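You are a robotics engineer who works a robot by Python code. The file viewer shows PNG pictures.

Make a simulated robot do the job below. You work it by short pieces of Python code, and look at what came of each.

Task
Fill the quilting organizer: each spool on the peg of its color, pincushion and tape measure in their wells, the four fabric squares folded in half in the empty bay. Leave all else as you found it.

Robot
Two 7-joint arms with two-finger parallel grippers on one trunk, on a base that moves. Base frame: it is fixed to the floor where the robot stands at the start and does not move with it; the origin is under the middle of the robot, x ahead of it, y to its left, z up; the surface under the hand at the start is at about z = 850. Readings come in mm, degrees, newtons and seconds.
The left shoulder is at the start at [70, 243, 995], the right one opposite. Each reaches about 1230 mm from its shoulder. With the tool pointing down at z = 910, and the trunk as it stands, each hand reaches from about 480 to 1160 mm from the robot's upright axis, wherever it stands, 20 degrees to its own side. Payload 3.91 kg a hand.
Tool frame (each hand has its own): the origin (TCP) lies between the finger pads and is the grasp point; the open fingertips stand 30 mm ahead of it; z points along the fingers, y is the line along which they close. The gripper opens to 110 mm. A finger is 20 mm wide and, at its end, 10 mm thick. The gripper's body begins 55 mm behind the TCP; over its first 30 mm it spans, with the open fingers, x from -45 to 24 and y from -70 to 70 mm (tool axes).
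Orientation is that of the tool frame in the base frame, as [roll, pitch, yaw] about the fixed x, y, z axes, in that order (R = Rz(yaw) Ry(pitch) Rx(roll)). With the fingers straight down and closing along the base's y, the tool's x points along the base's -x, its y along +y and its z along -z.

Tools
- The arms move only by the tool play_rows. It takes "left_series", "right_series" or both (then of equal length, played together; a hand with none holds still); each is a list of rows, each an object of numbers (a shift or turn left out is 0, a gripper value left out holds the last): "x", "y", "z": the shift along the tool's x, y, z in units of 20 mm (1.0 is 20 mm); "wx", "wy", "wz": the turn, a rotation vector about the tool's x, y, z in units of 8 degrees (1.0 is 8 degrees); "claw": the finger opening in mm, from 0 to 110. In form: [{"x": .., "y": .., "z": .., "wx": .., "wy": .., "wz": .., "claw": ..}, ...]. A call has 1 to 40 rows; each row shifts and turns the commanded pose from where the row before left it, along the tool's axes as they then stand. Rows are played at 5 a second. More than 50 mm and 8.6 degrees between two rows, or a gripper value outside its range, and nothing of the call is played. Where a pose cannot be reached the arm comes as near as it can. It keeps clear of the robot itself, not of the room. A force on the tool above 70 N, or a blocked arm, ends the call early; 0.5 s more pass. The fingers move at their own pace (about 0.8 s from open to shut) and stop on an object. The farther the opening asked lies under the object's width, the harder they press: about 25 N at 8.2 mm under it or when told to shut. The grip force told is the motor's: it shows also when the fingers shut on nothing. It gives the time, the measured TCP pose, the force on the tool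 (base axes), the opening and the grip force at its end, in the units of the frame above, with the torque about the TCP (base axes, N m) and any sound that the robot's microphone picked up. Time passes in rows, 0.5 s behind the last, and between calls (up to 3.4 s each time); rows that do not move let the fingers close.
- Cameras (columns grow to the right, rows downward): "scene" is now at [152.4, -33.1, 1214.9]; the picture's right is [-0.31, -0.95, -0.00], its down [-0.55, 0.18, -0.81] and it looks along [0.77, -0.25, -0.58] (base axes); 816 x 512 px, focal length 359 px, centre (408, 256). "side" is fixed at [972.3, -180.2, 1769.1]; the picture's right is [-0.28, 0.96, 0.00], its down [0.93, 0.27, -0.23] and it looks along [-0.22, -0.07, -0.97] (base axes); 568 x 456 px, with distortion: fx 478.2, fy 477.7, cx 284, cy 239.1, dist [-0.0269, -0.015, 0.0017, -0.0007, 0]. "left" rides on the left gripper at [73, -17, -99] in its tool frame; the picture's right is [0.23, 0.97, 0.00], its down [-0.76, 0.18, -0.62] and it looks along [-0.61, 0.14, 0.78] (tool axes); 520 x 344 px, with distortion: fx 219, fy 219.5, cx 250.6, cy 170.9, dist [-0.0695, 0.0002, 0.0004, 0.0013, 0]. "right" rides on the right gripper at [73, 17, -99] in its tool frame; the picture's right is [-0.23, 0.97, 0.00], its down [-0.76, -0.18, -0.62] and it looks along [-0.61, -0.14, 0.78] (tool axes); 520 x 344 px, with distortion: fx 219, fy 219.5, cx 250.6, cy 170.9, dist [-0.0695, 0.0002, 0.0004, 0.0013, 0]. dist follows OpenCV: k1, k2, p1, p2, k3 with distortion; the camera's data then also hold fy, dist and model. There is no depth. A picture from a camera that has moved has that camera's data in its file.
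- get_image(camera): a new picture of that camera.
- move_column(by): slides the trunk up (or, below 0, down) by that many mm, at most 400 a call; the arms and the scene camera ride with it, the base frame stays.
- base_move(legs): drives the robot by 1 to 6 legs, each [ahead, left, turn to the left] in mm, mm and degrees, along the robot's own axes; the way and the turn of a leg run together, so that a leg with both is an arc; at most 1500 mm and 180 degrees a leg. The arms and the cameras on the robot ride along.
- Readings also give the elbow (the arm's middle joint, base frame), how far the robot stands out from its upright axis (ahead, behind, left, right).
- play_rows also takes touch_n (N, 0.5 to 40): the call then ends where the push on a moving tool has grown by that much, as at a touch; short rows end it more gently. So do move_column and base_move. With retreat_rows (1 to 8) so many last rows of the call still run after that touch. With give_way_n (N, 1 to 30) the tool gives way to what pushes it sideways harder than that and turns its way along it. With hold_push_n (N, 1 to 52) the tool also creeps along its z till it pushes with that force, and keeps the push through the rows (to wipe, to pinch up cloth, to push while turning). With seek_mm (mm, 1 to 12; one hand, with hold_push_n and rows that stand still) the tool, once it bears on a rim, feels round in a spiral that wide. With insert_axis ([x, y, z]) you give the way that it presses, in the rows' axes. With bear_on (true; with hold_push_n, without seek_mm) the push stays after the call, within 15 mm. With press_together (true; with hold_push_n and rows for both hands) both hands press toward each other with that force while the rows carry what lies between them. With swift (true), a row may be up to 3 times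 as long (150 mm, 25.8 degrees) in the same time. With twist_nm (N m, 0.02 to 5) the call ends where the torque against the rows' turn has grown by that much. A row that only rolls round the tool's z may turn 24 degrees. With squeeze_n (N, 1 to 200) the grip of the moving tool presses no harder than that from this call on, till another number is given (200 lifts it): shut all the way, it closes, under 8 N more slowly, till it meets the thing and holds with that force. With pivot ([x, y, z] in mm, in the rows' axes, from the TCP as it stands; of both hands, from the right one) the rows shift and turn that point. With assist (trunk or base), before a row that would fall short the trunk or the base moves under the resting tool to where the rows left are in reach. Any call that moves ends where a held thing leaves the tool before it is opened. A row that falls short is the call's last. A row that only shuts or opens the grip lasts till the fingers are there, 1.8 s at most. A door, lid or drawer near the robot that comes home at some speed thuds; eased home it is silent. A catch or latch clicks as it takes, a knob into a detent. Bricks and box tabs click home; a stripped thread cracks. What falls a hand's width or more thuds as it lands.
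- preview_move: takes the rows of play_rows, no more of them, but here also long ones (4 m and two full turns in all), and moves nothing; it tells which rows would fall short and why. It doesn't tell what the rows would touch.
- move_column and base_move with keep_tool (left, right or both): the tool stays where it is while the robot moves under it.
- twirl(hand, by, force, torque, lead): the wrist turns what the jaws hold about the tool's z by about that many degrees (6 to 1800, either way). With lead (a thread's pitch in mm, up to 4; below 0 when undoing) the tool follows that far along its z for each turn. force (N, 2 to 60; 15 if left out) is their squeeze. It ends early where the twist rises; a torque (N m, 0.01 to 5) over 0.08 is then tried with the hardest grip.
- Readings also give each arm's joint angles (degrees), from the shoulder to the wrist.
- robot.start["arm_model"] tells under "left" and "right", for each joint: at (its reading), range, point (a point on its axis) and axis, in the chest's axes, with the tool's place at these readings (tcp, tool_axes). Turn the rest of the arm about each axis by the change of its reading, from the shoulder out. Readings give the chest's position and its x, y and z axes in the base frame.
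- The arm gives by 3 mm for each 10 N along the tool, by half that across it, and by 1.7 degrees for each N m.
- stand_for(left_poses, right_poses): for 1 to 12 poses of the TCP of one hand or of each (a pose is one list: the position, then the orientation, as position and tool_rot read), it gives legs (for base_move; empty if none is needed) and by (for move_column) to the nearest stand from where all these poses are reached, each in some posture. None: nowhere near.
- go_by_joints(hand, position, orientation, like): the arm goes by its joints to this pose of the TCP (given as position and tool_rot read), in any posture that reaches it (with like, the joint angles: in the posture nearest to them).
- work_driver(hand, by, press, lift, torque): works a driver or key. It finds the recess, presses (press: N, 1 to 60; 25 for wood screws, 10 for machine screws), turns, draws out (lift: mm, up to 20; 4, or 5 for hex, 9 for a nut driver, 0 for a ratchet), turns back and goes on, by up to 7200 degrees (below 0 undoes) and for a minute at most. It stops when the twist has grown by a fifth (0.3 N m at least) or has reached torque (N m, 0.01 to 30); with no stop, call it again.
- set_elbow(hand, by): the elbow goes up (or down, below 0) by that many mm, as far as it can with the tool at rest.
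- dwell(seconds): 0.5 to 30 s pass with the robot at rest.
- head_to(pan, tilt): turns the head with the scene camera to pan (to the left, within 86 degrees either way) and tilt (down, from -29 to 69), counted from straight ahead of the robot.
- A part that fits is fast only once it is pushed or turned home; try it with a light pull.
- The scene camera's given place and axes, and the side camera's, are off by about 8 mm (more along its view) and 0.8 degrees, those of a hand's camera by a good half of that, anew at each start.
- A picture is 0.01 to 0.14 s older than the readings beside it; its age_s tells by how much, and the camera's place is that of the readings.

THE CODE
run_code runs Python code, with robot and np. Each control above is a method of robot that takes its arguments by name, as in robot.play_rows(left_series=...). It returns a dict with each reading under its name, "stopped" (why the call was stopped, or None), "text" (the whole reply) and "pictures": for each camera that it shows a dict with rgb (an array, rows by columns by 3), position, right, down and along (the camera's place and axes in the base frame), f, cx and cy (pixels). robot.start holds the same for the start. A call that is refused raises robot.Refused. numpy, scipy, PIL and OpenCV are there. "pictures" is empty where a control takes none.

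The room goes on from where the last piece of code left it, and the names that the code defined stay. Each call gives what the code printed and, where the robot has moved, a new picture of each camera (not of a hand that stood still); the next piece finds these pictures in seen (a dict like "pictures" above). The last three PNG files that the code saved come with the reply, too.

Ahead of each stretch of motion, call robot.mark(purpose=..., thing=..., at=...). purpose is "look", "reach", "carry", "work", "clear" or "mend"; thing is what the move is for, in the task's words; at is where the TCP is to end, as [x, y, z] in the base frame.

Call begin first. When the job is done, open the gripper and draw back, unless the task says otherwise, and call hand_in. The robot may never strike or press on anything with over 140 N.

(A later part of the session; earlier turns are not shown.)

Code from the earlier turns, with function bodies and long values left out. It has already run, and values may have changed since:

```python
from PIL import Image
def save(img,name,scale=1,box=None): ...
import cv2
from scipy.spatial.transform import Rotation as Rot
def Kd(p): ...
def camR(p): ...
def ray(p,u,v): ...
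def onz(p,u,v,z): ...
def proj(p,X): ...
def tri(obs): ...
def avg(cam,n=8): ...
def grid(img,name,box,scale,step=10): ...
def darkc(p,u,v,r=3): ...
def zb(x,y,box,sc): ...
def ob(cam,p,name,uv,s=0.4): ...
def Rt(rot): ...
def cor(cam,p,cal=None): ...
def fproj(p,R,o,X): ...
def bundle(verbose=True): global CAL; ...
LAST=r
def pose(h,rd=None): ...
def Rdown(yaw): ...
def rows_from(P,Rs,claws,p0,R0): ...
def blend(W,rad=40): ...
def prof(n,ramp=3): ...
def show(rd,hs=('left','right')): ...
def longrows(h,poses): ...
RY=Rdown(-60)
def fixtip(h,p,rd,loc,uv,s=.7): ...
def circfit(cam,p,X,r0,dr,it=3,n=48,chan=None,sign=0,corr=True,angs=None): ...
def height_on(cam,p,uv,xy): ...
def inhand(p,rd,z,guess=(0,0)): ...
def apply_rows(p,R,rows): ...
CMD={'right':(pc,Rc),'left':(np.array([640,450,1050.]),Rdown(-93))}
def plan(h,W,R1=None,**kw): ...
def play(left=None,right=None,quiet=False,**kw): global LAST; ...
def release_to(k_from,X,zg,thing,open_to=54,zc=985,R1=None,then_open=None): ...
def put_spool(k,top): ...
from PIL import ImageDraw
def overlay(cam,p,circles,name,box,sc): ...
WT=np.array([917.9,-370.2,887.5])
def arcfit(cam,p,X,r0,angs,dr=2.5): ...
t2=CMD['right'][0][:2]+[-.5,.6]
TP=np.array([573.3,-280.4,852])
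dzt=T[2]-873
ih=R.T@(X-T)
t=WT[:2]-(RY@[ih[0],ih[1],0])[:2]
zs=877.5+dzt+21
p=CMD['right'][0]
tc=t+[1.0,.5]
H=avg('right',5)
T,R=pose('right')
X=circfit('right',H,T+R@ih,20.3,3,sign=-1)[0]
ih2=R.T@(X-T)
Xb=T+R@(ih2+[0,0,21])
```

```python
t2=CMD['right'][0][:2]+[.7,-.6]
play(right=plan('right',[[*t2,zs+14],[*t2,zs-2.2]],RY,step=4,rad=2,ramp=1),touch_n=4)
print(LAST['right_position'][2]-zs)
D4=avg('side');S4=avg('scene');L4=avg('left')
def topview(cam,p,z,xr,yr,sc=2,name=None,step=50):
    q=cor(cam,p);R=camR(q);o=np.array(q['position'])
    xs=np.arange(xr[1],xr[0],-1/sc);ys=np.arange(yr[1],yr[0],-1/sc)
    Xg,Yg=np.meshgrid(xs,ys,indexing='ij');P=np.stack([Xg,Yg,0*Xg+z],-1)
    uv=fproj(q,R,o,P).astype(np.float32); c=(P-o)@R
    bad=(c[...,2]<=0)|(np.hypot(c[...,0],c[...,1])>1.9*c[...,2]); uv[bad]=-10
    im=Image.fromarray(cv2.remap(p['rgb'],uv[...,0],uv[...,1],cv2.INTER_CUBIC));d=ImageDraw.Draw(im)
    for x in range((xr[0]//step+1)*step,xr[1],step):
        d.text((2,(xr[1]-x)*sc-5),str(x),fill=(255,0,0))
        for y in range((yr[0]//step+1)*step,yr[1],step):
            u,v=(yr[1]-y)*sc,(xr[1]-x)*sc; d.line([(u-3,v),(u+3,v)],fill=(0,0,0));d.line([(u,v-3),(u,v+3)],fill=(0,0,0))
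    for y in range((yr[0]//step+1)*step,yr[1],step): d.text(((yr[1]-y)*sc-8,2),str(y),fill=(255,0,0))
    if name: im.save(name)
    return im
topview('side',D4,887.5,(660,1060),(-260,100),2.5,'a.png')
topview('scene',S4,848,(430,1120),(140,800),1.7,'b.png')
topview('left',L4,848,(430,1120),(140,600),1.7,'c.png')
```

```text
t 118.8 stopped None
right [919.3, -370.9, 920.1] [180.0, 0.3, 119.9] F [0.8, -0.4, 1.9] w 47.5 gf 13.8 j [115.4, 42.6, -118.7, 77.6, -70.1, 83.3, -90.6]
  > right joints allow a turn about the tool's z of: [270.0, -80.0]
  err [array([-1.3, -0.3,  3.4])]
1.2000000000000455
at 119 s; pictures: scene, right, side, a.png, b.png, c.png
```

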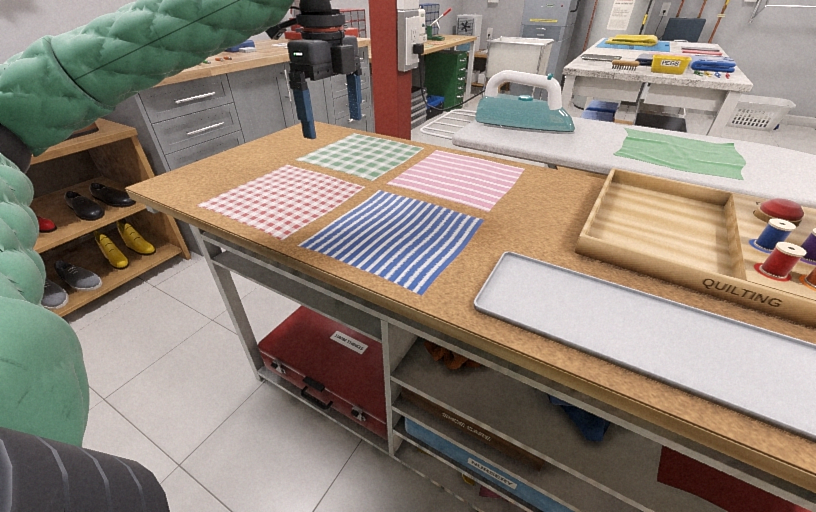

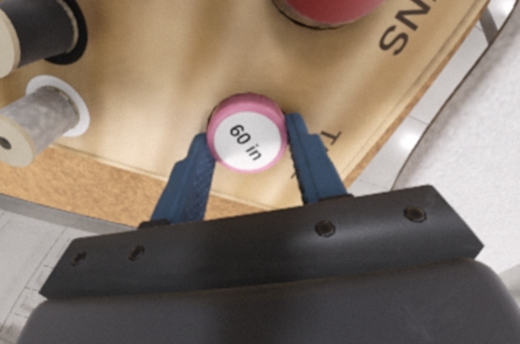

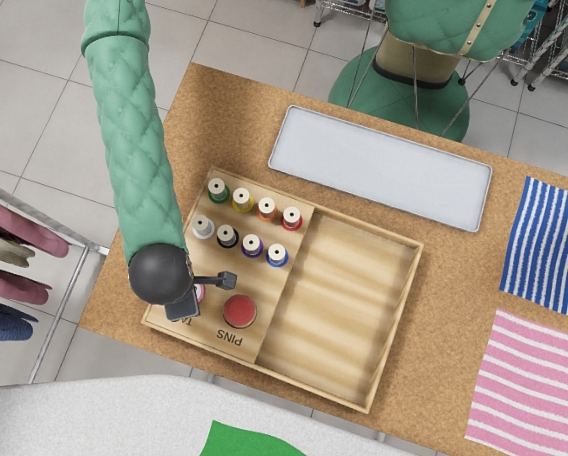

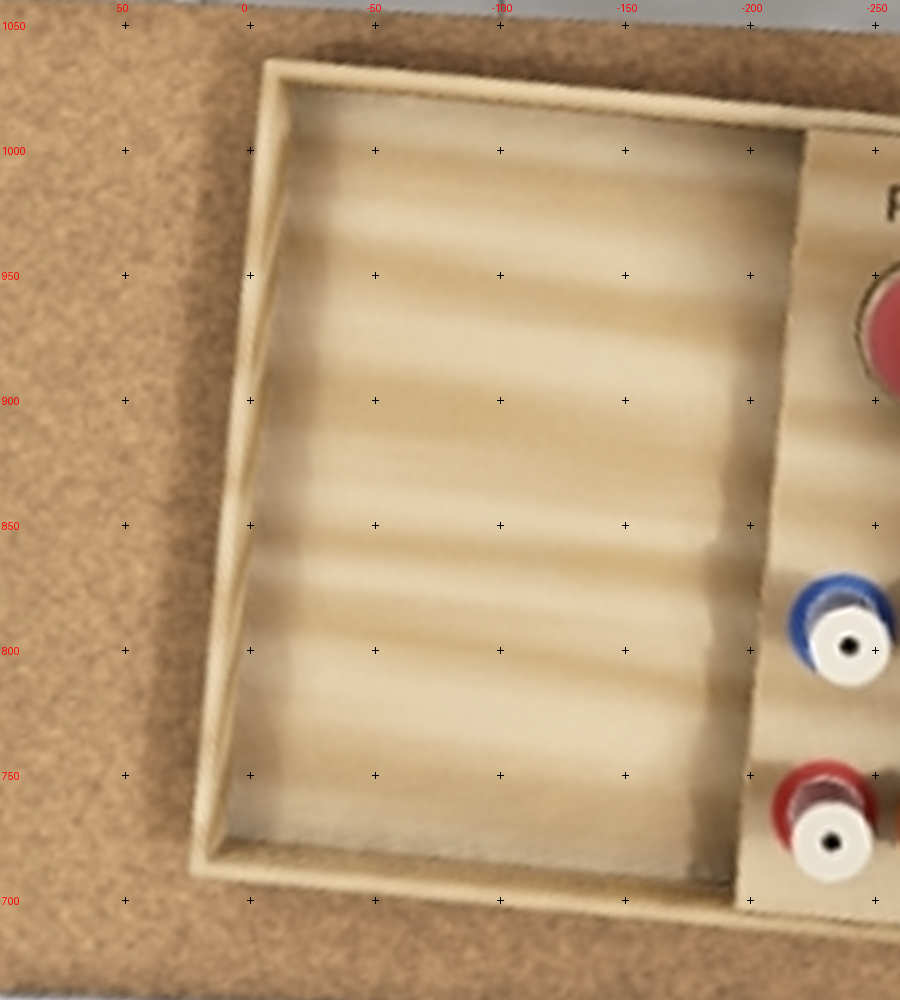

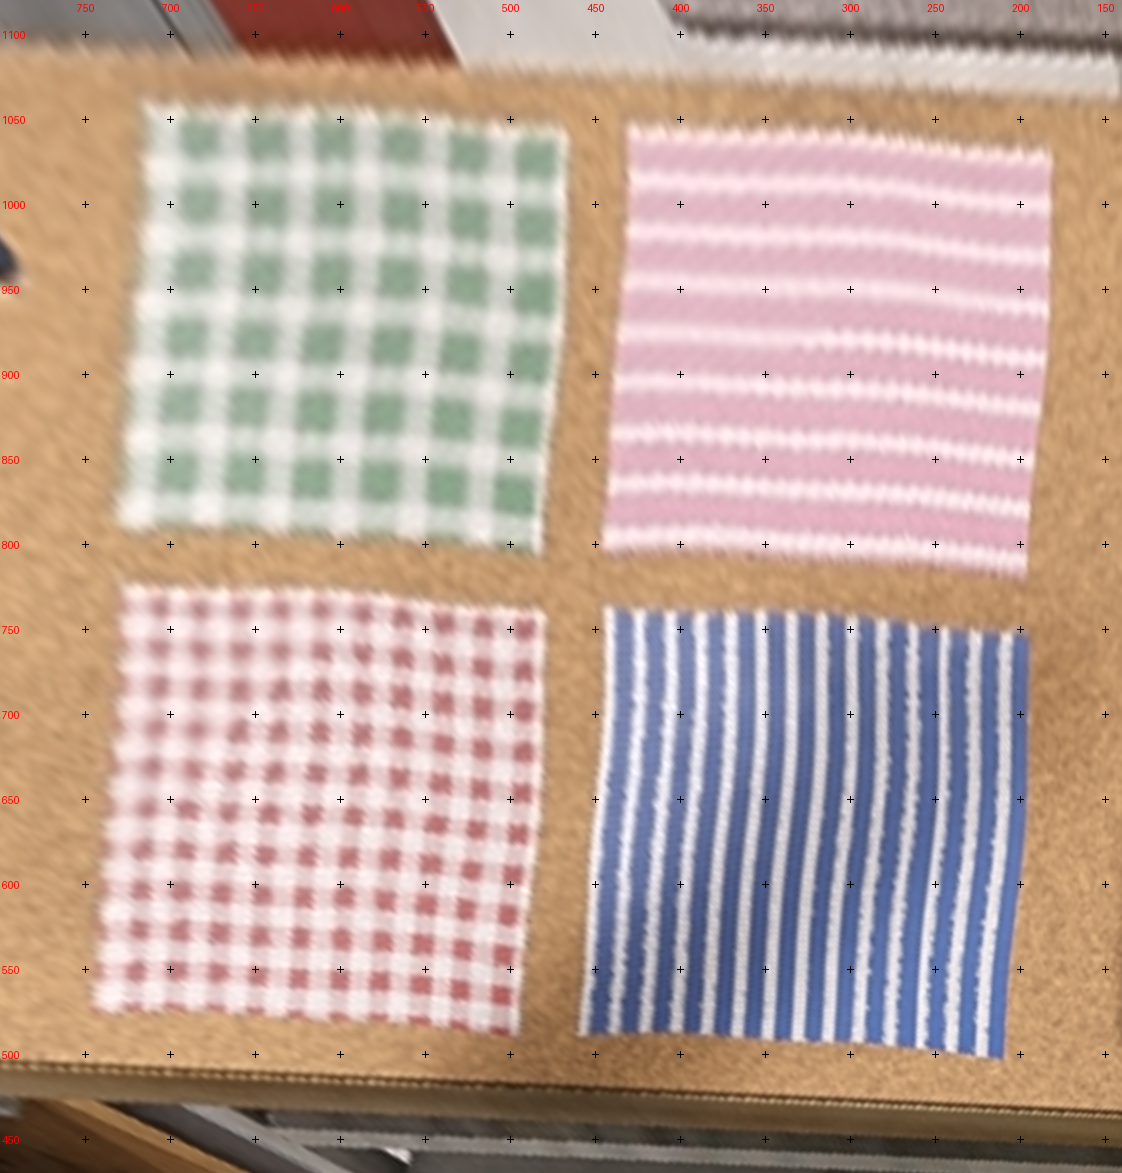

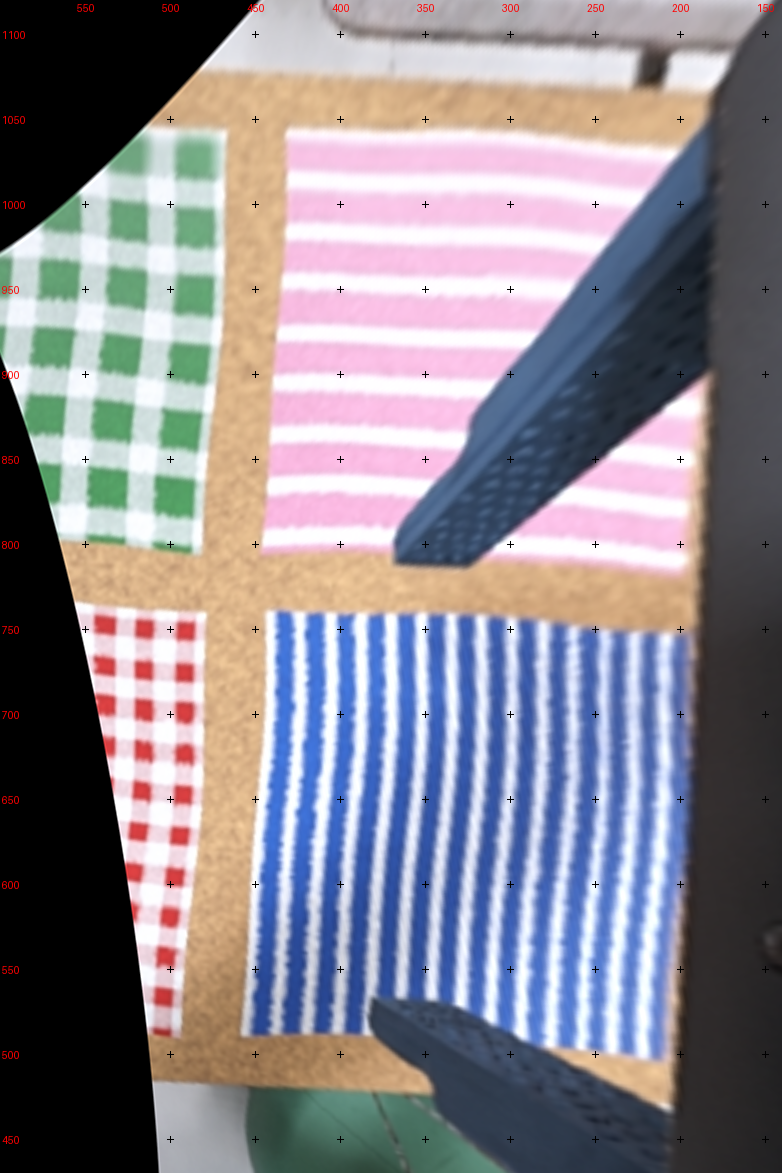

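```python
CL=dict(blue=dict(nl=(511,459),nr=(497.5,210),fl=(761,443),fr=(747.7,195)),pink=dict(nl=(795.5,445.5),nr=(783,197),fl=(1045,432),fr=(1032,182)),
 red=dict(nr=(510,494),fr=(760,479.5),nl=(526,745),fl=(776,729)),green=dict(nr=(794.5,481.5),fr=(1044,467),nl=(809,731),fl=(1059,717)))
BC=np.array([862.7,-103.5]);BA=-5.25;BU=np.array([np.cos(np.radians(BA)),np.sin(np.radians(BA))]);BV=np.array([-BU[1],BU[0]])
HALF=105
def clothframe(k):
    c={n:np.array(v,float) for n,v in CL[k].items()};l=(c['nl']+c['fl'])/2;r_=(c['nr']+c['fr'])/2;d=l-r_
    return (l+r_)/2,np.degrees(np.arctan2(d[1],d[0]))
def pair(c,ztip,ang,tilt=0,half=None):
    # c: middle of the line between the fingertips; ang: heading of right->left hand; tilt>0: fingers point to the right of that heading
    half=half or HALF
    d=np.array([np.cos(np.radians(ang)),np.sin(np.radians(ang)),0])
    R=Rot.from_rotvec(-d*np.radians(tilt)).as_matrix()@Rdown(ang-180)
    m=np.array([c[0],c[1],ztip])-30*R[:,2]
    return (m+half*d,R),(m-half*d,R)
print(pair(BC,860,BA,35)[0][1])
def eul(R): return list(Rot.from_matrix(R).as_euler('xyz',degrees=True))
Lp=[];Rp=[]
for k in CL:
    c,a=clothframe(k);print(k,c,a)
    for z in(848,1030):
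        l,r_=pair(c,z,a);Lp.append(list(l[0])+eul(l[1]));Rp.append(list(r_[0])+eul(r_[1]))
for v,z,tl in((-70,1030,0),(-70,960,20),(50,862,35)):
    l,r_=pair(BC+v*BV,z,BA,tl);Lp.append(list(l[0])+eul(l[1]));Rp.append(list(r_[0])+eul(r_[1]))
f=lambda A:[[float(x) for x in p] for p in A]
print(robot.stand_for(left_poses=f(Lp),right_poses=f(Rp))['text'])
print(LAST['text'])
```

```text
[[ 1.  -0.1 -0.1]
 [-0.1 -0.8 -0.6]
 [-0.   0.6 -0.8]]
blue [629.3 326.8] 86.91339804109349
pink [913.9 314.1] 87.07167499261935
red [643.  611.9] 86.34171276243387
green [926.6 599.1] 86.62009120173605
legs: [[225.0, 75.0, 0.0], [0.0, 0.0, 15.0]]
by: 200.0
time: 118.8
left_position: [639.0, 451.3, 1049.9]
left_tool_rot: [180.0, 0.3, 87.0]
left_wrist_force: [-0.1, 0.0, 0.4]
left_wrist_torque: [0.02, -0.02, 0.0]
left_width: 110.0
left_gripper_force: 0.1
left_joint angles: [106.6, 71.4, -80.9, 111.7, 104.7, -110.3, -49.7]
left_elbow: [267.0, 743.0, 1060.0]
right_position: [919.3, -370.9, 920.1]
right_tool_rot: [180.0, 0.3, 119.9]
right_wrist_force: [0.8, -0.4, 1.9]
right_wrist_torque: [0.05, 0.05, 0.02]
right_width: 47.5
right_gripper_force: 13.8
right_joint angles: [115.4, 42.6, -118.7, 77.6, -70.1, 83.3, -90.6]
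right_elbow: [457.1, -584.0, 1159.0]
right joints allow a turn about the tool's z of: [270.0, -80.0]
trunk travel left (down, up): [-440.0, 500.0]
robot x, y, heading: [1.4, 0.5, 0.3]
stands out: [980.0, 270.0, 830.0, 680.0]
chest position: [9.0, 1.1, 994.6]
chest axes: [[1.0, 0.0001, -0.009], [-0.0001, 1.0, -0.0011], [0.009, 0.0011, 1.0]]
head pan, tilt: [27.9, 36.1]
at 119 s; pictures: scene, side
```

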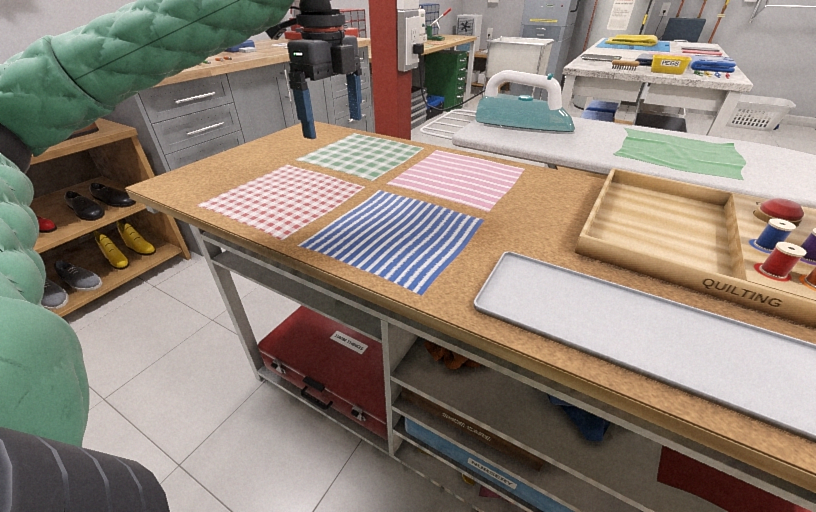

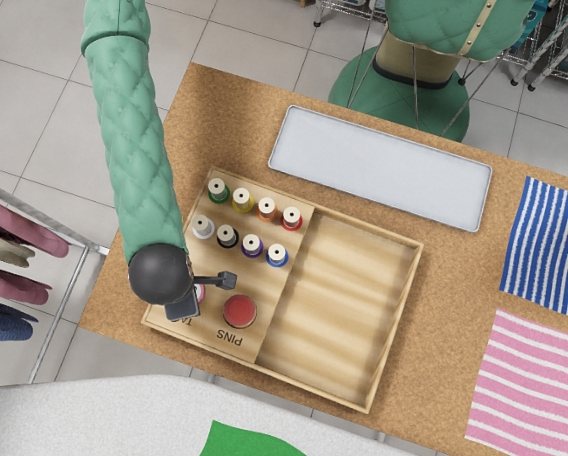

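```python
def seq_for(k):
    c,a=clothframe(k)
    S=[pair(c,950,a),pair(c,848,a),pair(c,1010,a)]
    e=BC-60*BV
    for t in (.33,.66): S.append(pair(c+(e-c)*t,1020,a+(BA-a)*t))
    S+=[pair(e,1020,BA,10),pair(BC-45*BV,955,BA,25),pair(BC+50*BV,862,BA,35),pair(BC+100*BV,950,BA,30)]
    return S
for sh in ([100,130,100],[100,130,0],[110,150,150]):
  for k in CL:
    S=seq_for(k);o=np.array(sh)
    pre=[pair([750,300],1000,87)]
    pv=robot.preview_move(left_series=longrows('left',[(pre[0][0][0],pre[0][0][1])]+[(s[0][0]-o,s[0][1]) for s in S]),right_series=longrows('right',[(np.array([850,-300,1000]),RY)]+[(s[1][0]-o,s[1][1]) for s in S]))
    print(sh,k,pv['text'][:400])
```

```text
[100, 130, 100] blue every row is in reach
[100, 130, 100] pink every row is in reach
[100, 130, 100] red every row is in reach
[100, 130, 100] green every row is in reach
[100, 130, 0] blue every row is in reach
[100, 130, 0] pink every row is in reach
[100, 130, 0] red every row is in reach
[100, 130, 0] green every row is in reach
[110, 150, 150] blue every row is in reach
[110, 150, 150] pink every row is in reach
[110, 150, 150] red every row is in reach
[110, 150, 150] green every row is in reach
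at 119 s; pictures: scene, side
```

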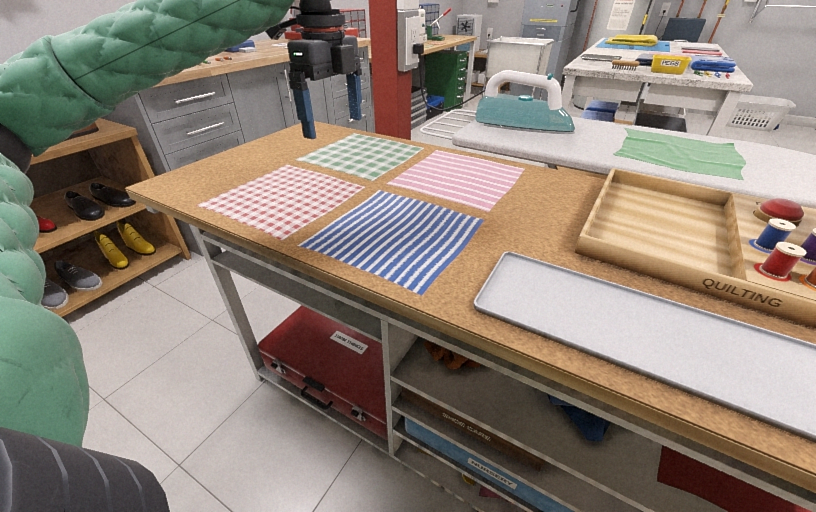

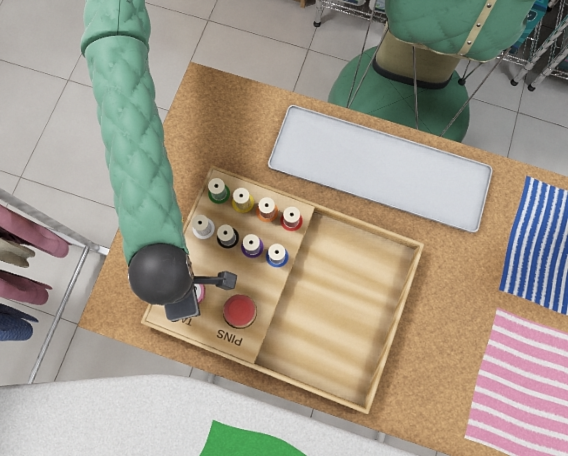

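```python
p=CMD['right'][0]
robot.mark(purpose='clear',thing='tape measure',at=[p[0],p[1],1000])
play(right=[dict(claw=68)],quiet=True)
c,a=clothframe('blue');l,r_=pair(c,945,a);sh=np.array([100,130,0])
robot.mark(purpose='reach',thing='blue fabric square',at=list(r_[0]))
Rr=plan('right',[[p[0],p[1],1010],r_[0]-sh+[0,0,20]],r_[1],claw=40,rad=45,cspan=(.3,1),rspan=(.15,1))
Ll=plan('left',[l[0]-sh+[0,0,20]],l[1],claw=40,n=len(Rr),cspan=(.3,1))
play(Ll,Rr)
LAST=robot.base_move(legs=[[100,130,0]]);show(LAST);print(LAST['robot x, y, heading'])
CMD={h:pose(h) for h in('left','right')}
```

```text
t 123.8 stopped None
left [533.6, 302.3, 994.3] [180.0, 0.2, 87.0] F [-0.1, 0.1, -0.2] w 40.0 gf 0.0 j [105.9, 67.6, -81.7, 131.3, 109.8, -102.7, -26.6]
right [522.2, 92.1, 994.6] [179.9, 0.3, 86.7] F [0.0, -0.2, 0.1] w 39.6 gf 0.0 j [134.5, 18.4, -110.6, 119.9, -53.9, 68.4, -0.1]
  > left joints allow a turn about the tool's z of: [140.0, -200.0]
  > right joints allow a turn about the tool's z of: [220.0, -190.0]
  err [array([-1.4,  0.7, -0.7]), array([-1.4,  0.2, -0.4])]
t 125.7 stopped None
left [633.3, 437.8, 993.8] [-179.9, 0.3, 87.1] F [-0.1, -0.1, -0.1] w 40.0 gf 0.0 j [105.9, 67.7, -81.7, 131.2, 109.8, -102.8, -26.8]
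right [622.3, 226.7, 994.1] [180.0, 0.4, 86.8] F [-0.2, -0.5, 0.2] w 39.6 gf 0.0 j [134.5, 18.3, -110.6, 119.8, -53.8, 68.5, -0.2]
[97.7, 131.6, 0.5]
at 126 s; pictures: scene, right, left, side
```

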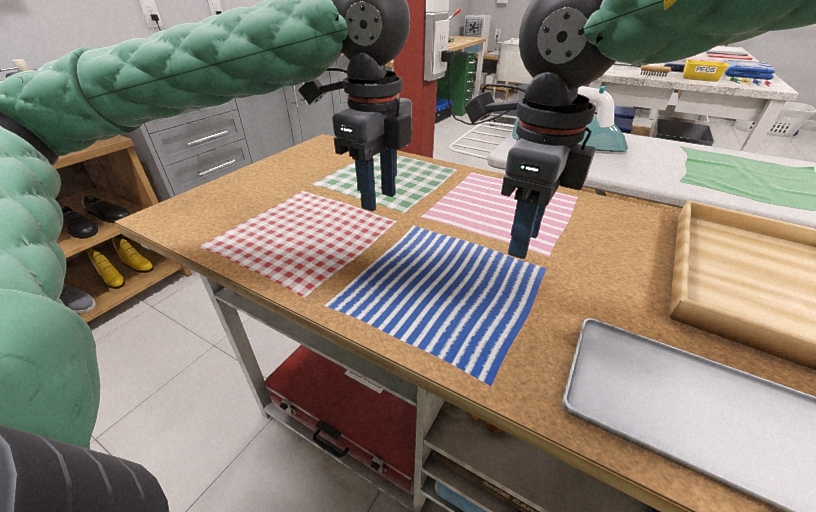

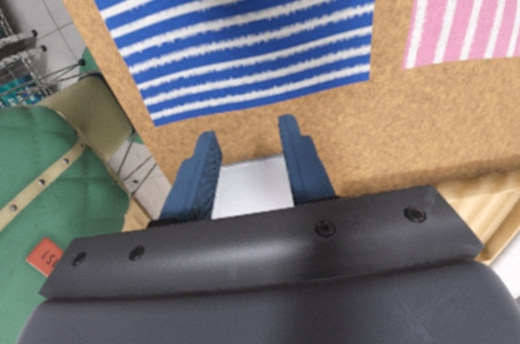

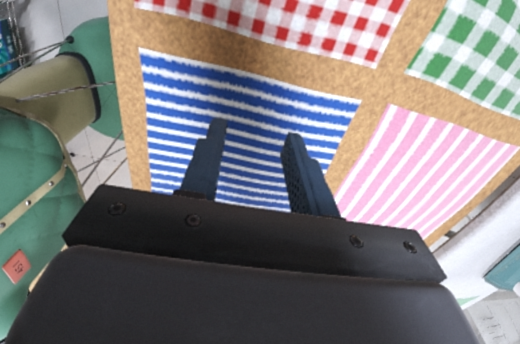

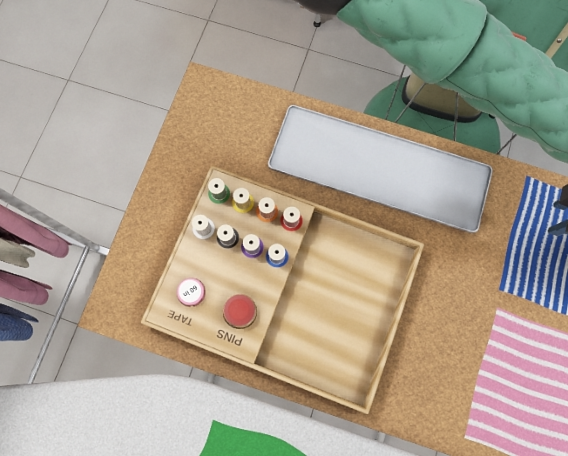

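```python
R14=avg('right',4);L14=avg('left',4);S14=avg('scene',4)
def tv_marks(cam,p,z,xr,yr,sc,pts):
    im=topview(cam,p,z,xr,yr,sc);d=ImageDraw.Draw(im)
    for x,y in pts:
        u,v=(yr[1]-y)*sc,(xr[1]-x)*sc;d.ellipse([u-4,v-4,u+4,v+4],outline=(0,255,0))
    return im
def row_of(ims,name):
    W=Image.new('RGB',(sum(i.width for i in ims),max(i.height for i in ims)));x=0
    for i in ims: W.paste(i,(x,0));x+=i.width
    W.save(name)
pts=[v for k in CL for v in CL[k].values()]
row_of([tv_marks('left',L14,848,(470,830),(380,540),3,pts),tv_marks('right',R14,848,(470,830),(150,310),3,pts)],'a.png')
tv_marks('scene',S14,848,(430,1120),(140,800),1.7,pts).save('b.png')
```

```text
at 126 s; pictures: a.png, b.png
```

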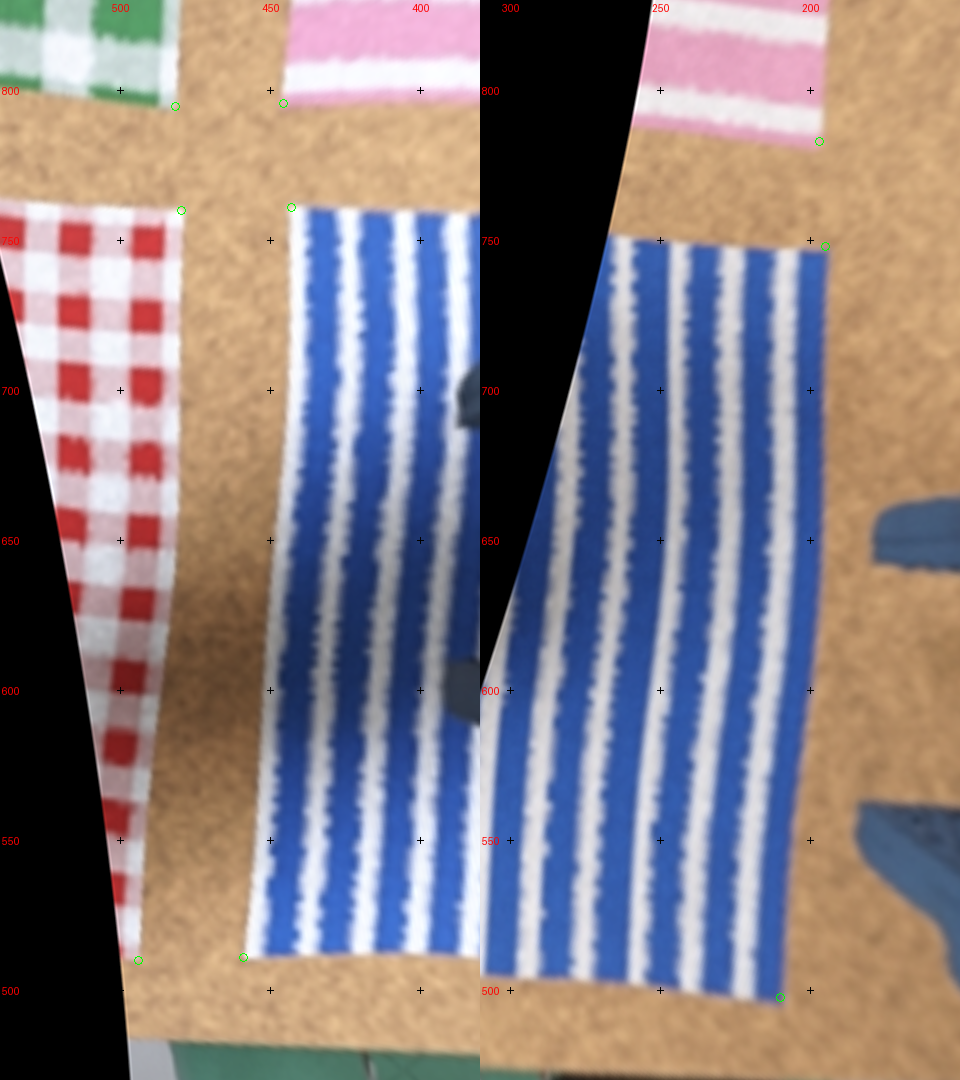

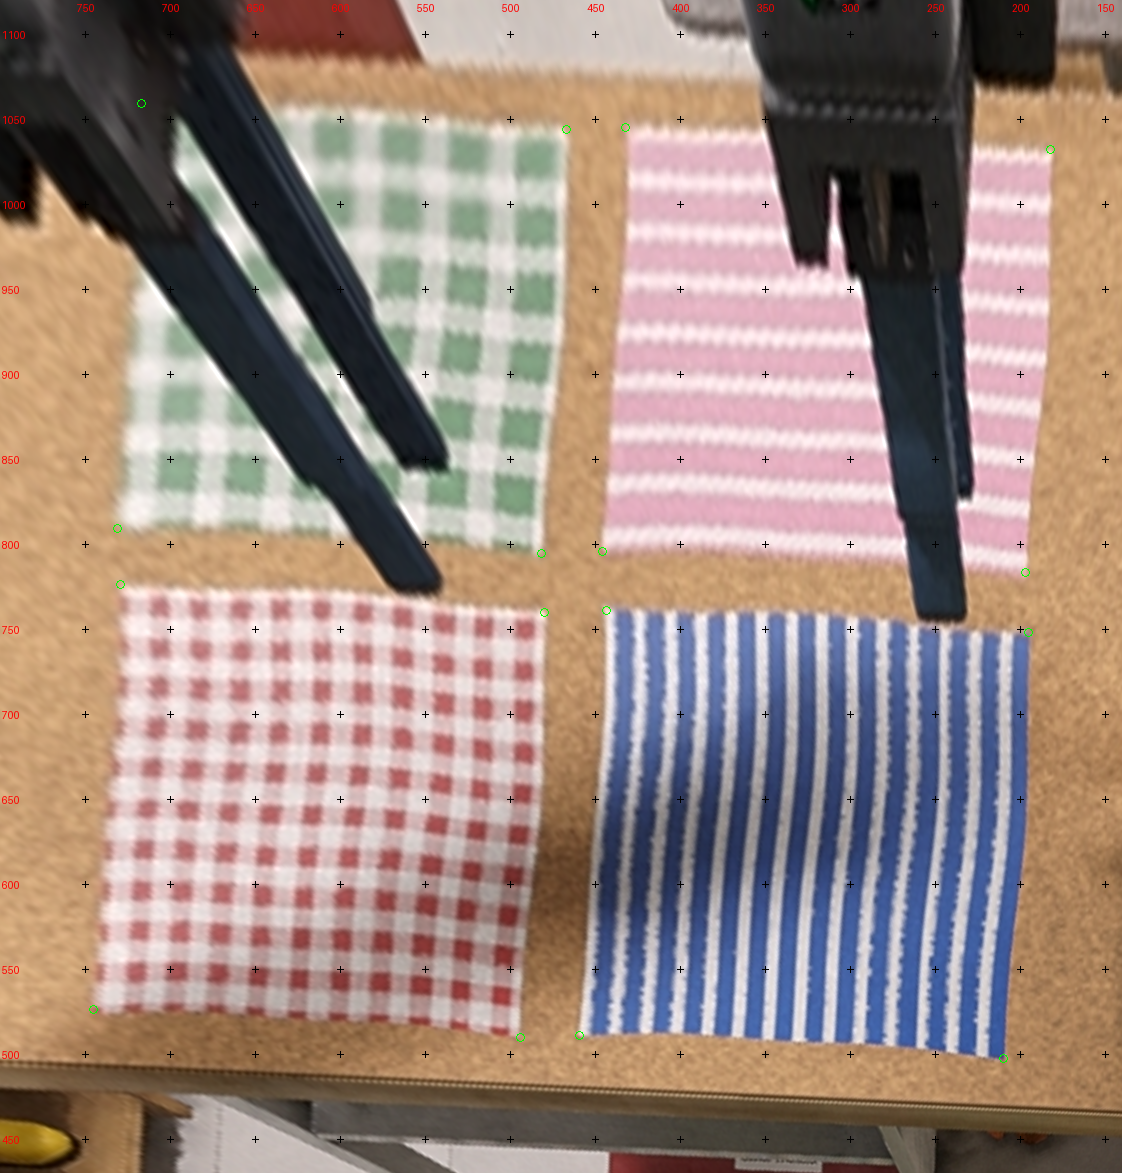

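```python
HALF=106
c=np.array([629.4,323.5]);a=86.8
l,r_=pair(c+[1,0],851,a)
robot.mark(purpose='reach',thing='blue fabric square',at=list(r_[0]))
Rr=plan('right',[r_[0]],r_[1],step=30);Ll=plan('left',[l[0]],l[1],n=len(Rr))
play(Ll,Rr)
robot.mark(purpose='work',thing='blue fabric square',at=list(r_[0]-[0,0,3]))
play([{}]*4,[{}]*4,hold_push_n=6,squeeze_n=200)
```

```text
t 127.6 stopped None
left [635.6, 428.0, 881.2] [180.0, 0.3, 87.1] F [0.6, 2.6, 4.8] w 40.0 gf 0.2 j [97.0, 68.8, -86.5, 135.0, 98.6, -95.0, -26.4]
right [623.5, 216.5, 881.4] [180.0, 0.3, 86.8] F [-0.2, -0.5, 0.4] w 39.6 gf 0.0 j [129.1, 15.9, -117.4, 123.8, -63.6, 59.6, 4.7]
  > left joints allow a turn about the tool's z of: [140.0, -200.0]
  > right joints allow a turn about the tool's z of: [220.0, -180.0]
  err [array([-0.7, -1.3,  0.2]), array([-1. , -1.2,  0.4])]
t 128.5 stopped None
left [635.6, 428.2, 881.2] [180.0, 0.3, 87.1] F [0.0, -1.1, 7.5] w 40.0 gf 0.0 j [96.9, 68.9, -86.5, 134.9, 98.5, -95.0, -26.5]
right [623.8, 216.6, 881.2] [180.0, 0.3, 86.8] F [-0.2, -2.0, 6.9] w 39.8 gf 0.0 j [128.9, 15.8, -117.4, 123.6, -63.7, 59.7, 4.7]
  > left joints allow a turn about the tool's z of: [140.0, -200.0]
  > right joints allow a turn about the tool's z of: [220.0, -180.0]
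  err [array([0., 0., 0.]), array([0., 0., 0.])]
at 129 s; pictures: scene, right, left, side
```

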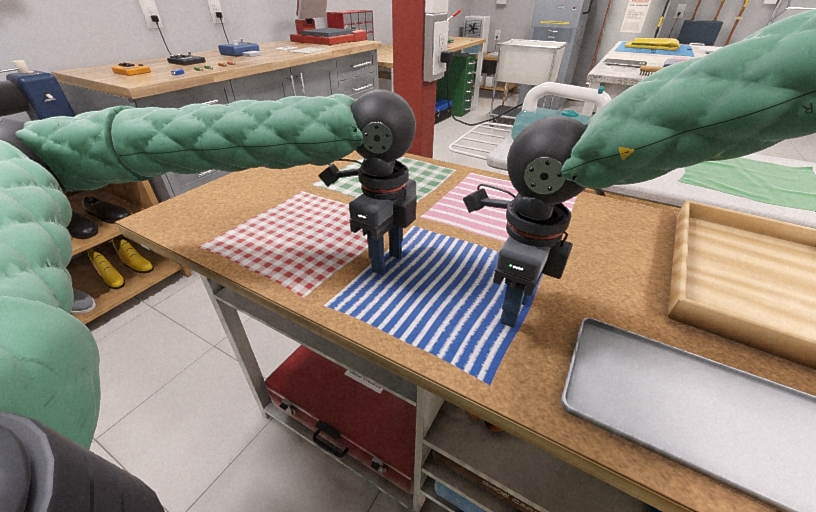

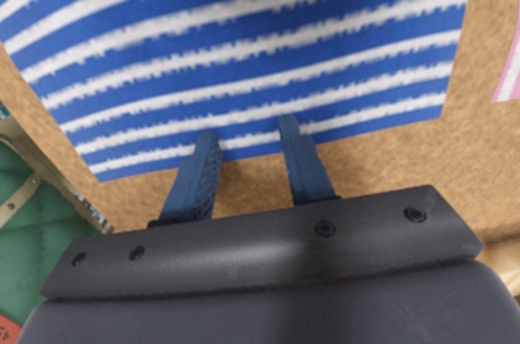

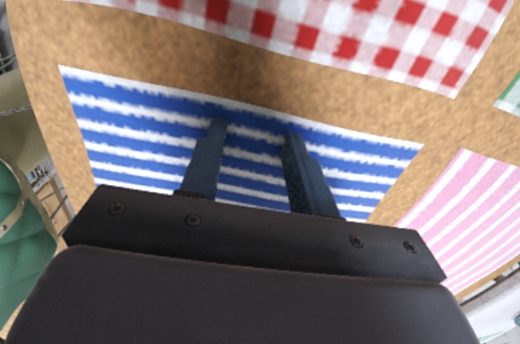

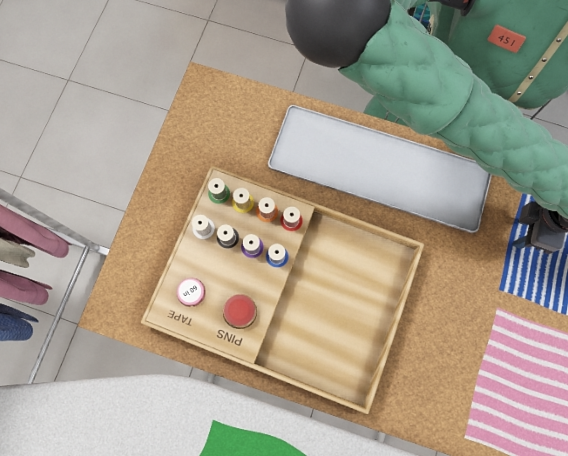

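```python
play([dict(claw=0)]+[{}]*3,[dict(claw=0)]+[{}]*3,hold_push_n=6,squeeze_n=200)
R15=avg('right',3);L15=avg('left',3);S15=avg('scene',3)
def crop(p,box,sc):
    im=Image.fromarray(p['rgb']).crop(box);return im.resize((int(im.width*sc),int(im.height*sc)),Image.BICUBIC)
row_of([crop(R15,(130,40,370,220),3),crop(L15,(130,40,370,220),3)],'a.png');crop(S15,(300,190,580,400),4).save('b.png')
```

```text
t 134.3 stopped None
left [635.7, 428.3, 881.2] [-179.9, 0.0, 86.8] F [-1.4, 1.0, 4.2] w 2.1 gf 5.2 j [96.7, 68.7, -86.2, 134.8, 98.5, -95.4, -26.7]
right [623.4, 216.8, 881.2] [-179.9, -0.1, 86.8] F [-2.1, 0.5, 7.4] w 2.1 gf 5.1 j [128.7, 16.1, -117.3, 123.7, -63.8, 59.6, 4.7]
  > left joints allow a turn about the tool's z of: [140.0, -200.0]
  > right joints allow a turn about the tool's z of: [220.0, -180.0]
  err [array([0., 0., 0.]), array([0., 0., 0.])]
at 134 s; pictures: scene, right, left, side, a.png, b.png
```

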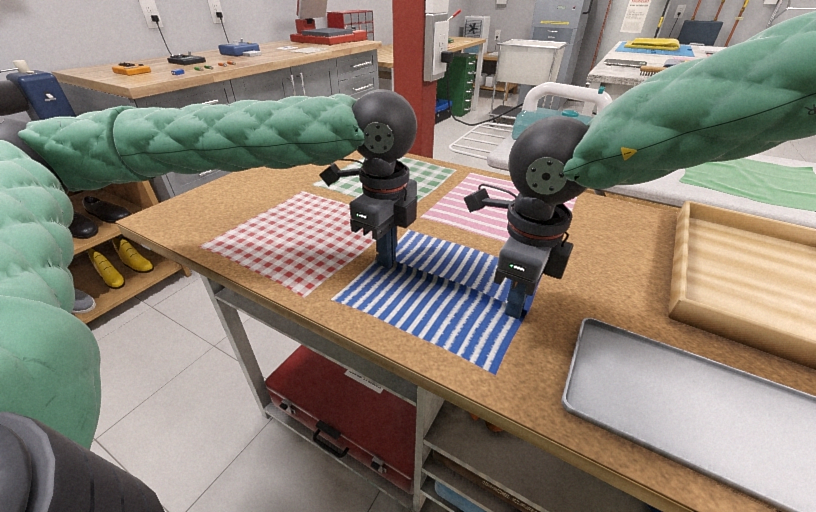

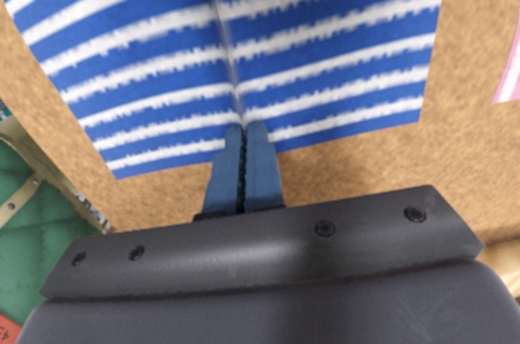

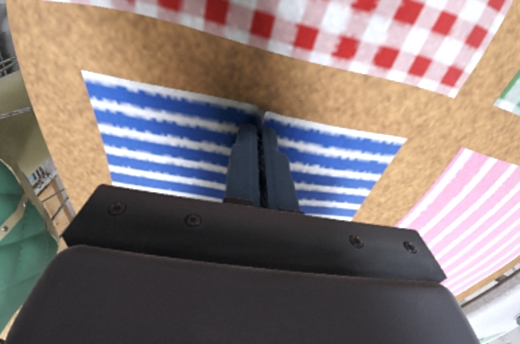

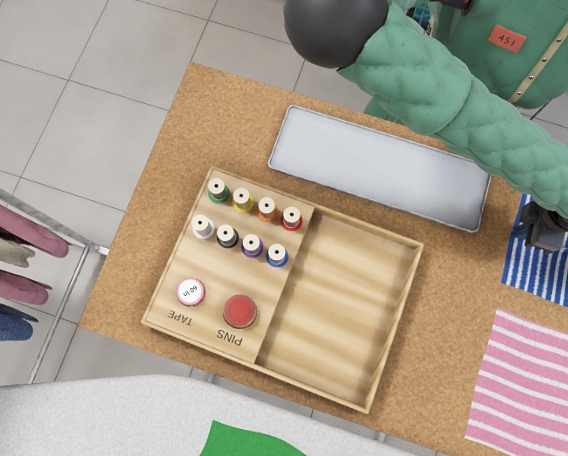

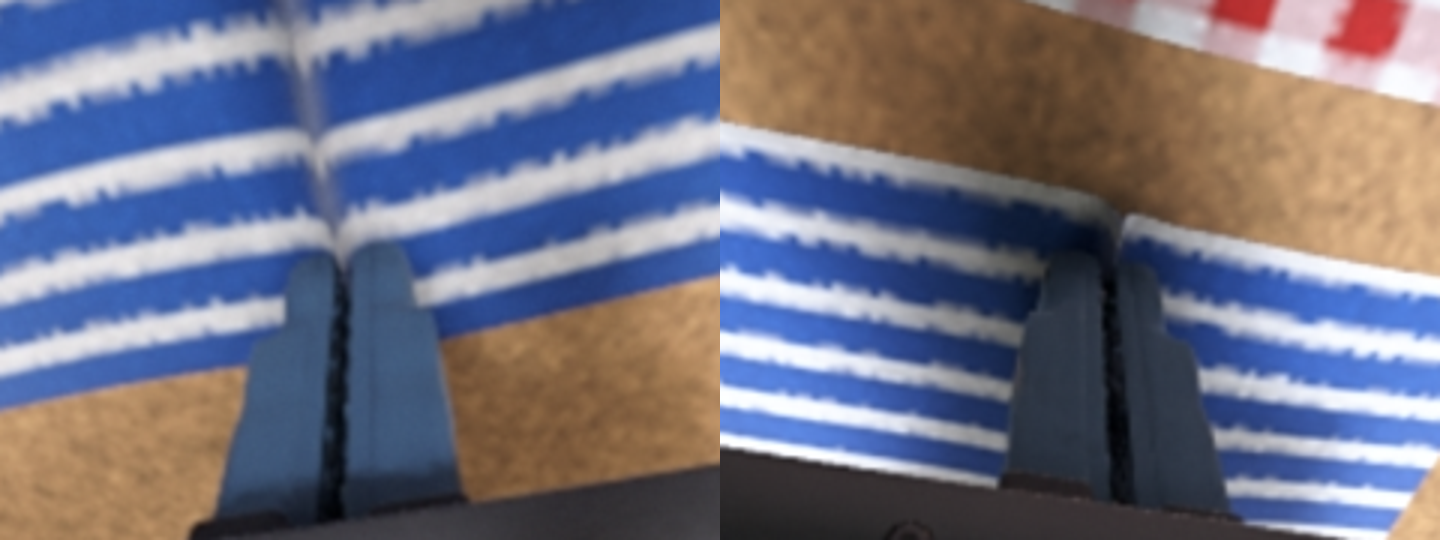

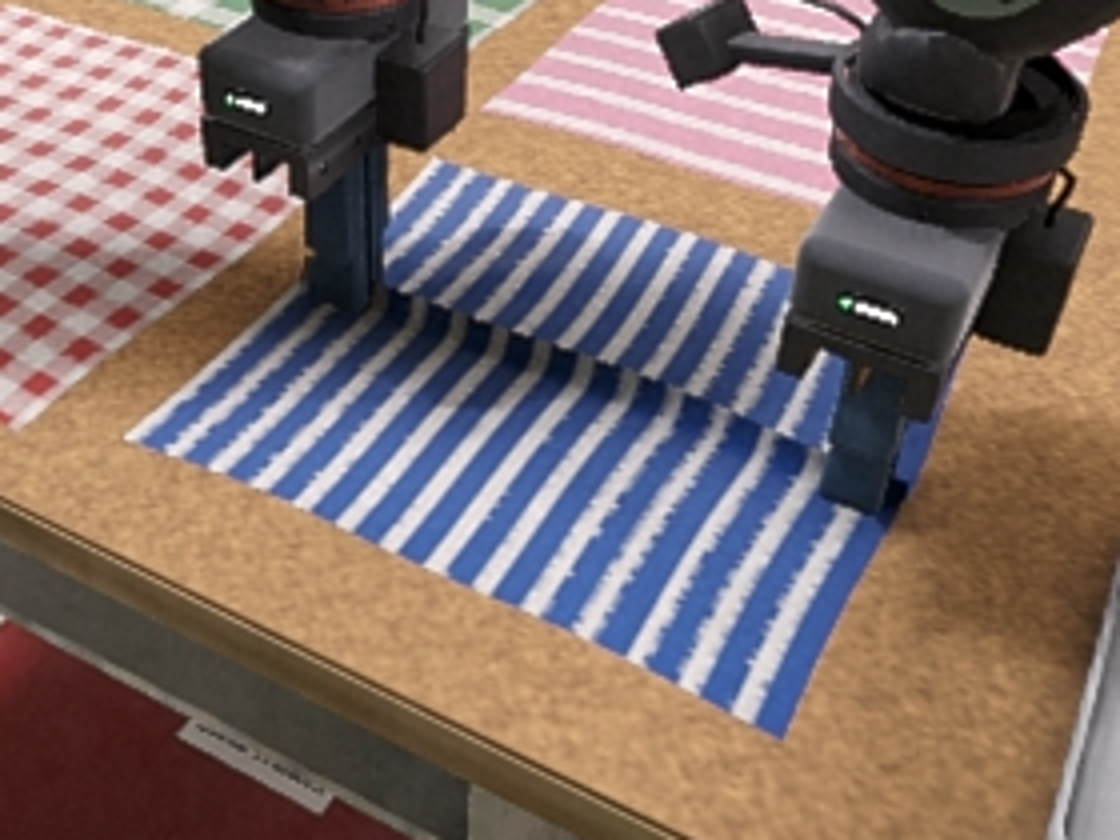

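```python
print('right',onz(cor('right',R15),115,178,849),onz(cor('right',R15),420,121,849),'left',onz(cor('left',L15),82,70,849),onz(cor('left',L15),407,139,849))
def pairstate():
    tl=CMD['left'][0]+30*CMD['left'][1][:,2];tr=CMD['right'][0]+30*CMD['right'][1][:,2];m=(tl+tr)/2;d=tl-tr
    ang=np.degrees(np.arctan2(d[1],d[0]));dd=d/np.linalg.norm(d);side=np.cross(dd,[0,0,1.])
    tilt=np.degrees(np.arcsin(CMD['right'][1][:,2]@side))
    return np.array([m[0],m[1],m[2],ang,tilt,np.linalg.norm(d)/2])
def pairplan(keys,step=35,rad=30,claw=None,cfrom=0,ramp=3,rot=7.5):
    # keys: [x,y,ztip,ang,tilt,half]
    sc=np.array([1,1,1,2.5,2.5,1]); K=[pairstate()*sc]+[np.array(k,float)*sc for k in keys]
    pts,s=blend(K,rad); n=2
    while True:
        t=prof(n,ramp);Q=np.stack([np.interp(t*s[-1],s,pts[:,i]) for i in range(6)],1)/sc
        PP=[pair(q[:2],q[2],q[3],q[4],q[5]) for q in Q]
        cl=[None if claw is None or x<cfrom else claw for x in t]
        out=[rows_from([p[i][0] for p in PP],[p[i][1] for p in PP],cl,*CMD[h]) for i,h in enumerate(('left','right'))]
        ms=max(20*np.linalg.norm([w['x'],w['y'],w['z']]) for o in out for w in o);mr=max(8*np.linalg.norm([w['wx'],w['wy'],w['wz']]) for o in out for w in o)
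        if ms<=step and mr<=rot: return out
        n+=1
st_=pairstate();print(st_)
robot.mark(purpose='work',thing='blue fabric square',at=[623.4,216.8,1040])
Ll,Rr=pairplan([[st_[0],st_[1],1010,st_[3],0,st_[5]]],step=22)
print(len(Ll));play(Ll,Rr)
R16=avg('right',3);L16=avg('left',3);S16=avg('scene',3)
crop(S16,(280,100,620,380),4).save('b.png')
```

```text
right [512.4 210.3 849. ] [732.9 196.1 849. ] left [527.1 458.3 849. ] [745.  445.2 849. ]
[629.5 322.6 851.2  86.7  -0.1 105.9]
10
t 136.7 stopped None
left [635.8, 428.2, 1038.4] [-179.9, 0.1, 86.8] F [-0.4, 0.1, 0.1] w 2.1 gf 4.7 j [107.3, 65.2, -78.1, 128.7, 113.2, -106.3, -25.8]
right [623.9, 216.9, 1038.1] [-180.0, 0.0, 86.8] F [0.0, -0.3, 0.1] w 2.1 gf 5.0 j [136.1, 20.3, -108.3, 118.1, -51.0, 72.3, -2.3]
  > left joints allow a turn about the tool's z of: [150.0, -200.0]
  > right joints allow a turn about the tool's z of: [220.0, -190.0]
  err [array([ 0.2, -0.1, -1.6]), array([ 0.5,  0. , -1.9])]
at 137 s; pictures: scene, right, left, side, b.png
```

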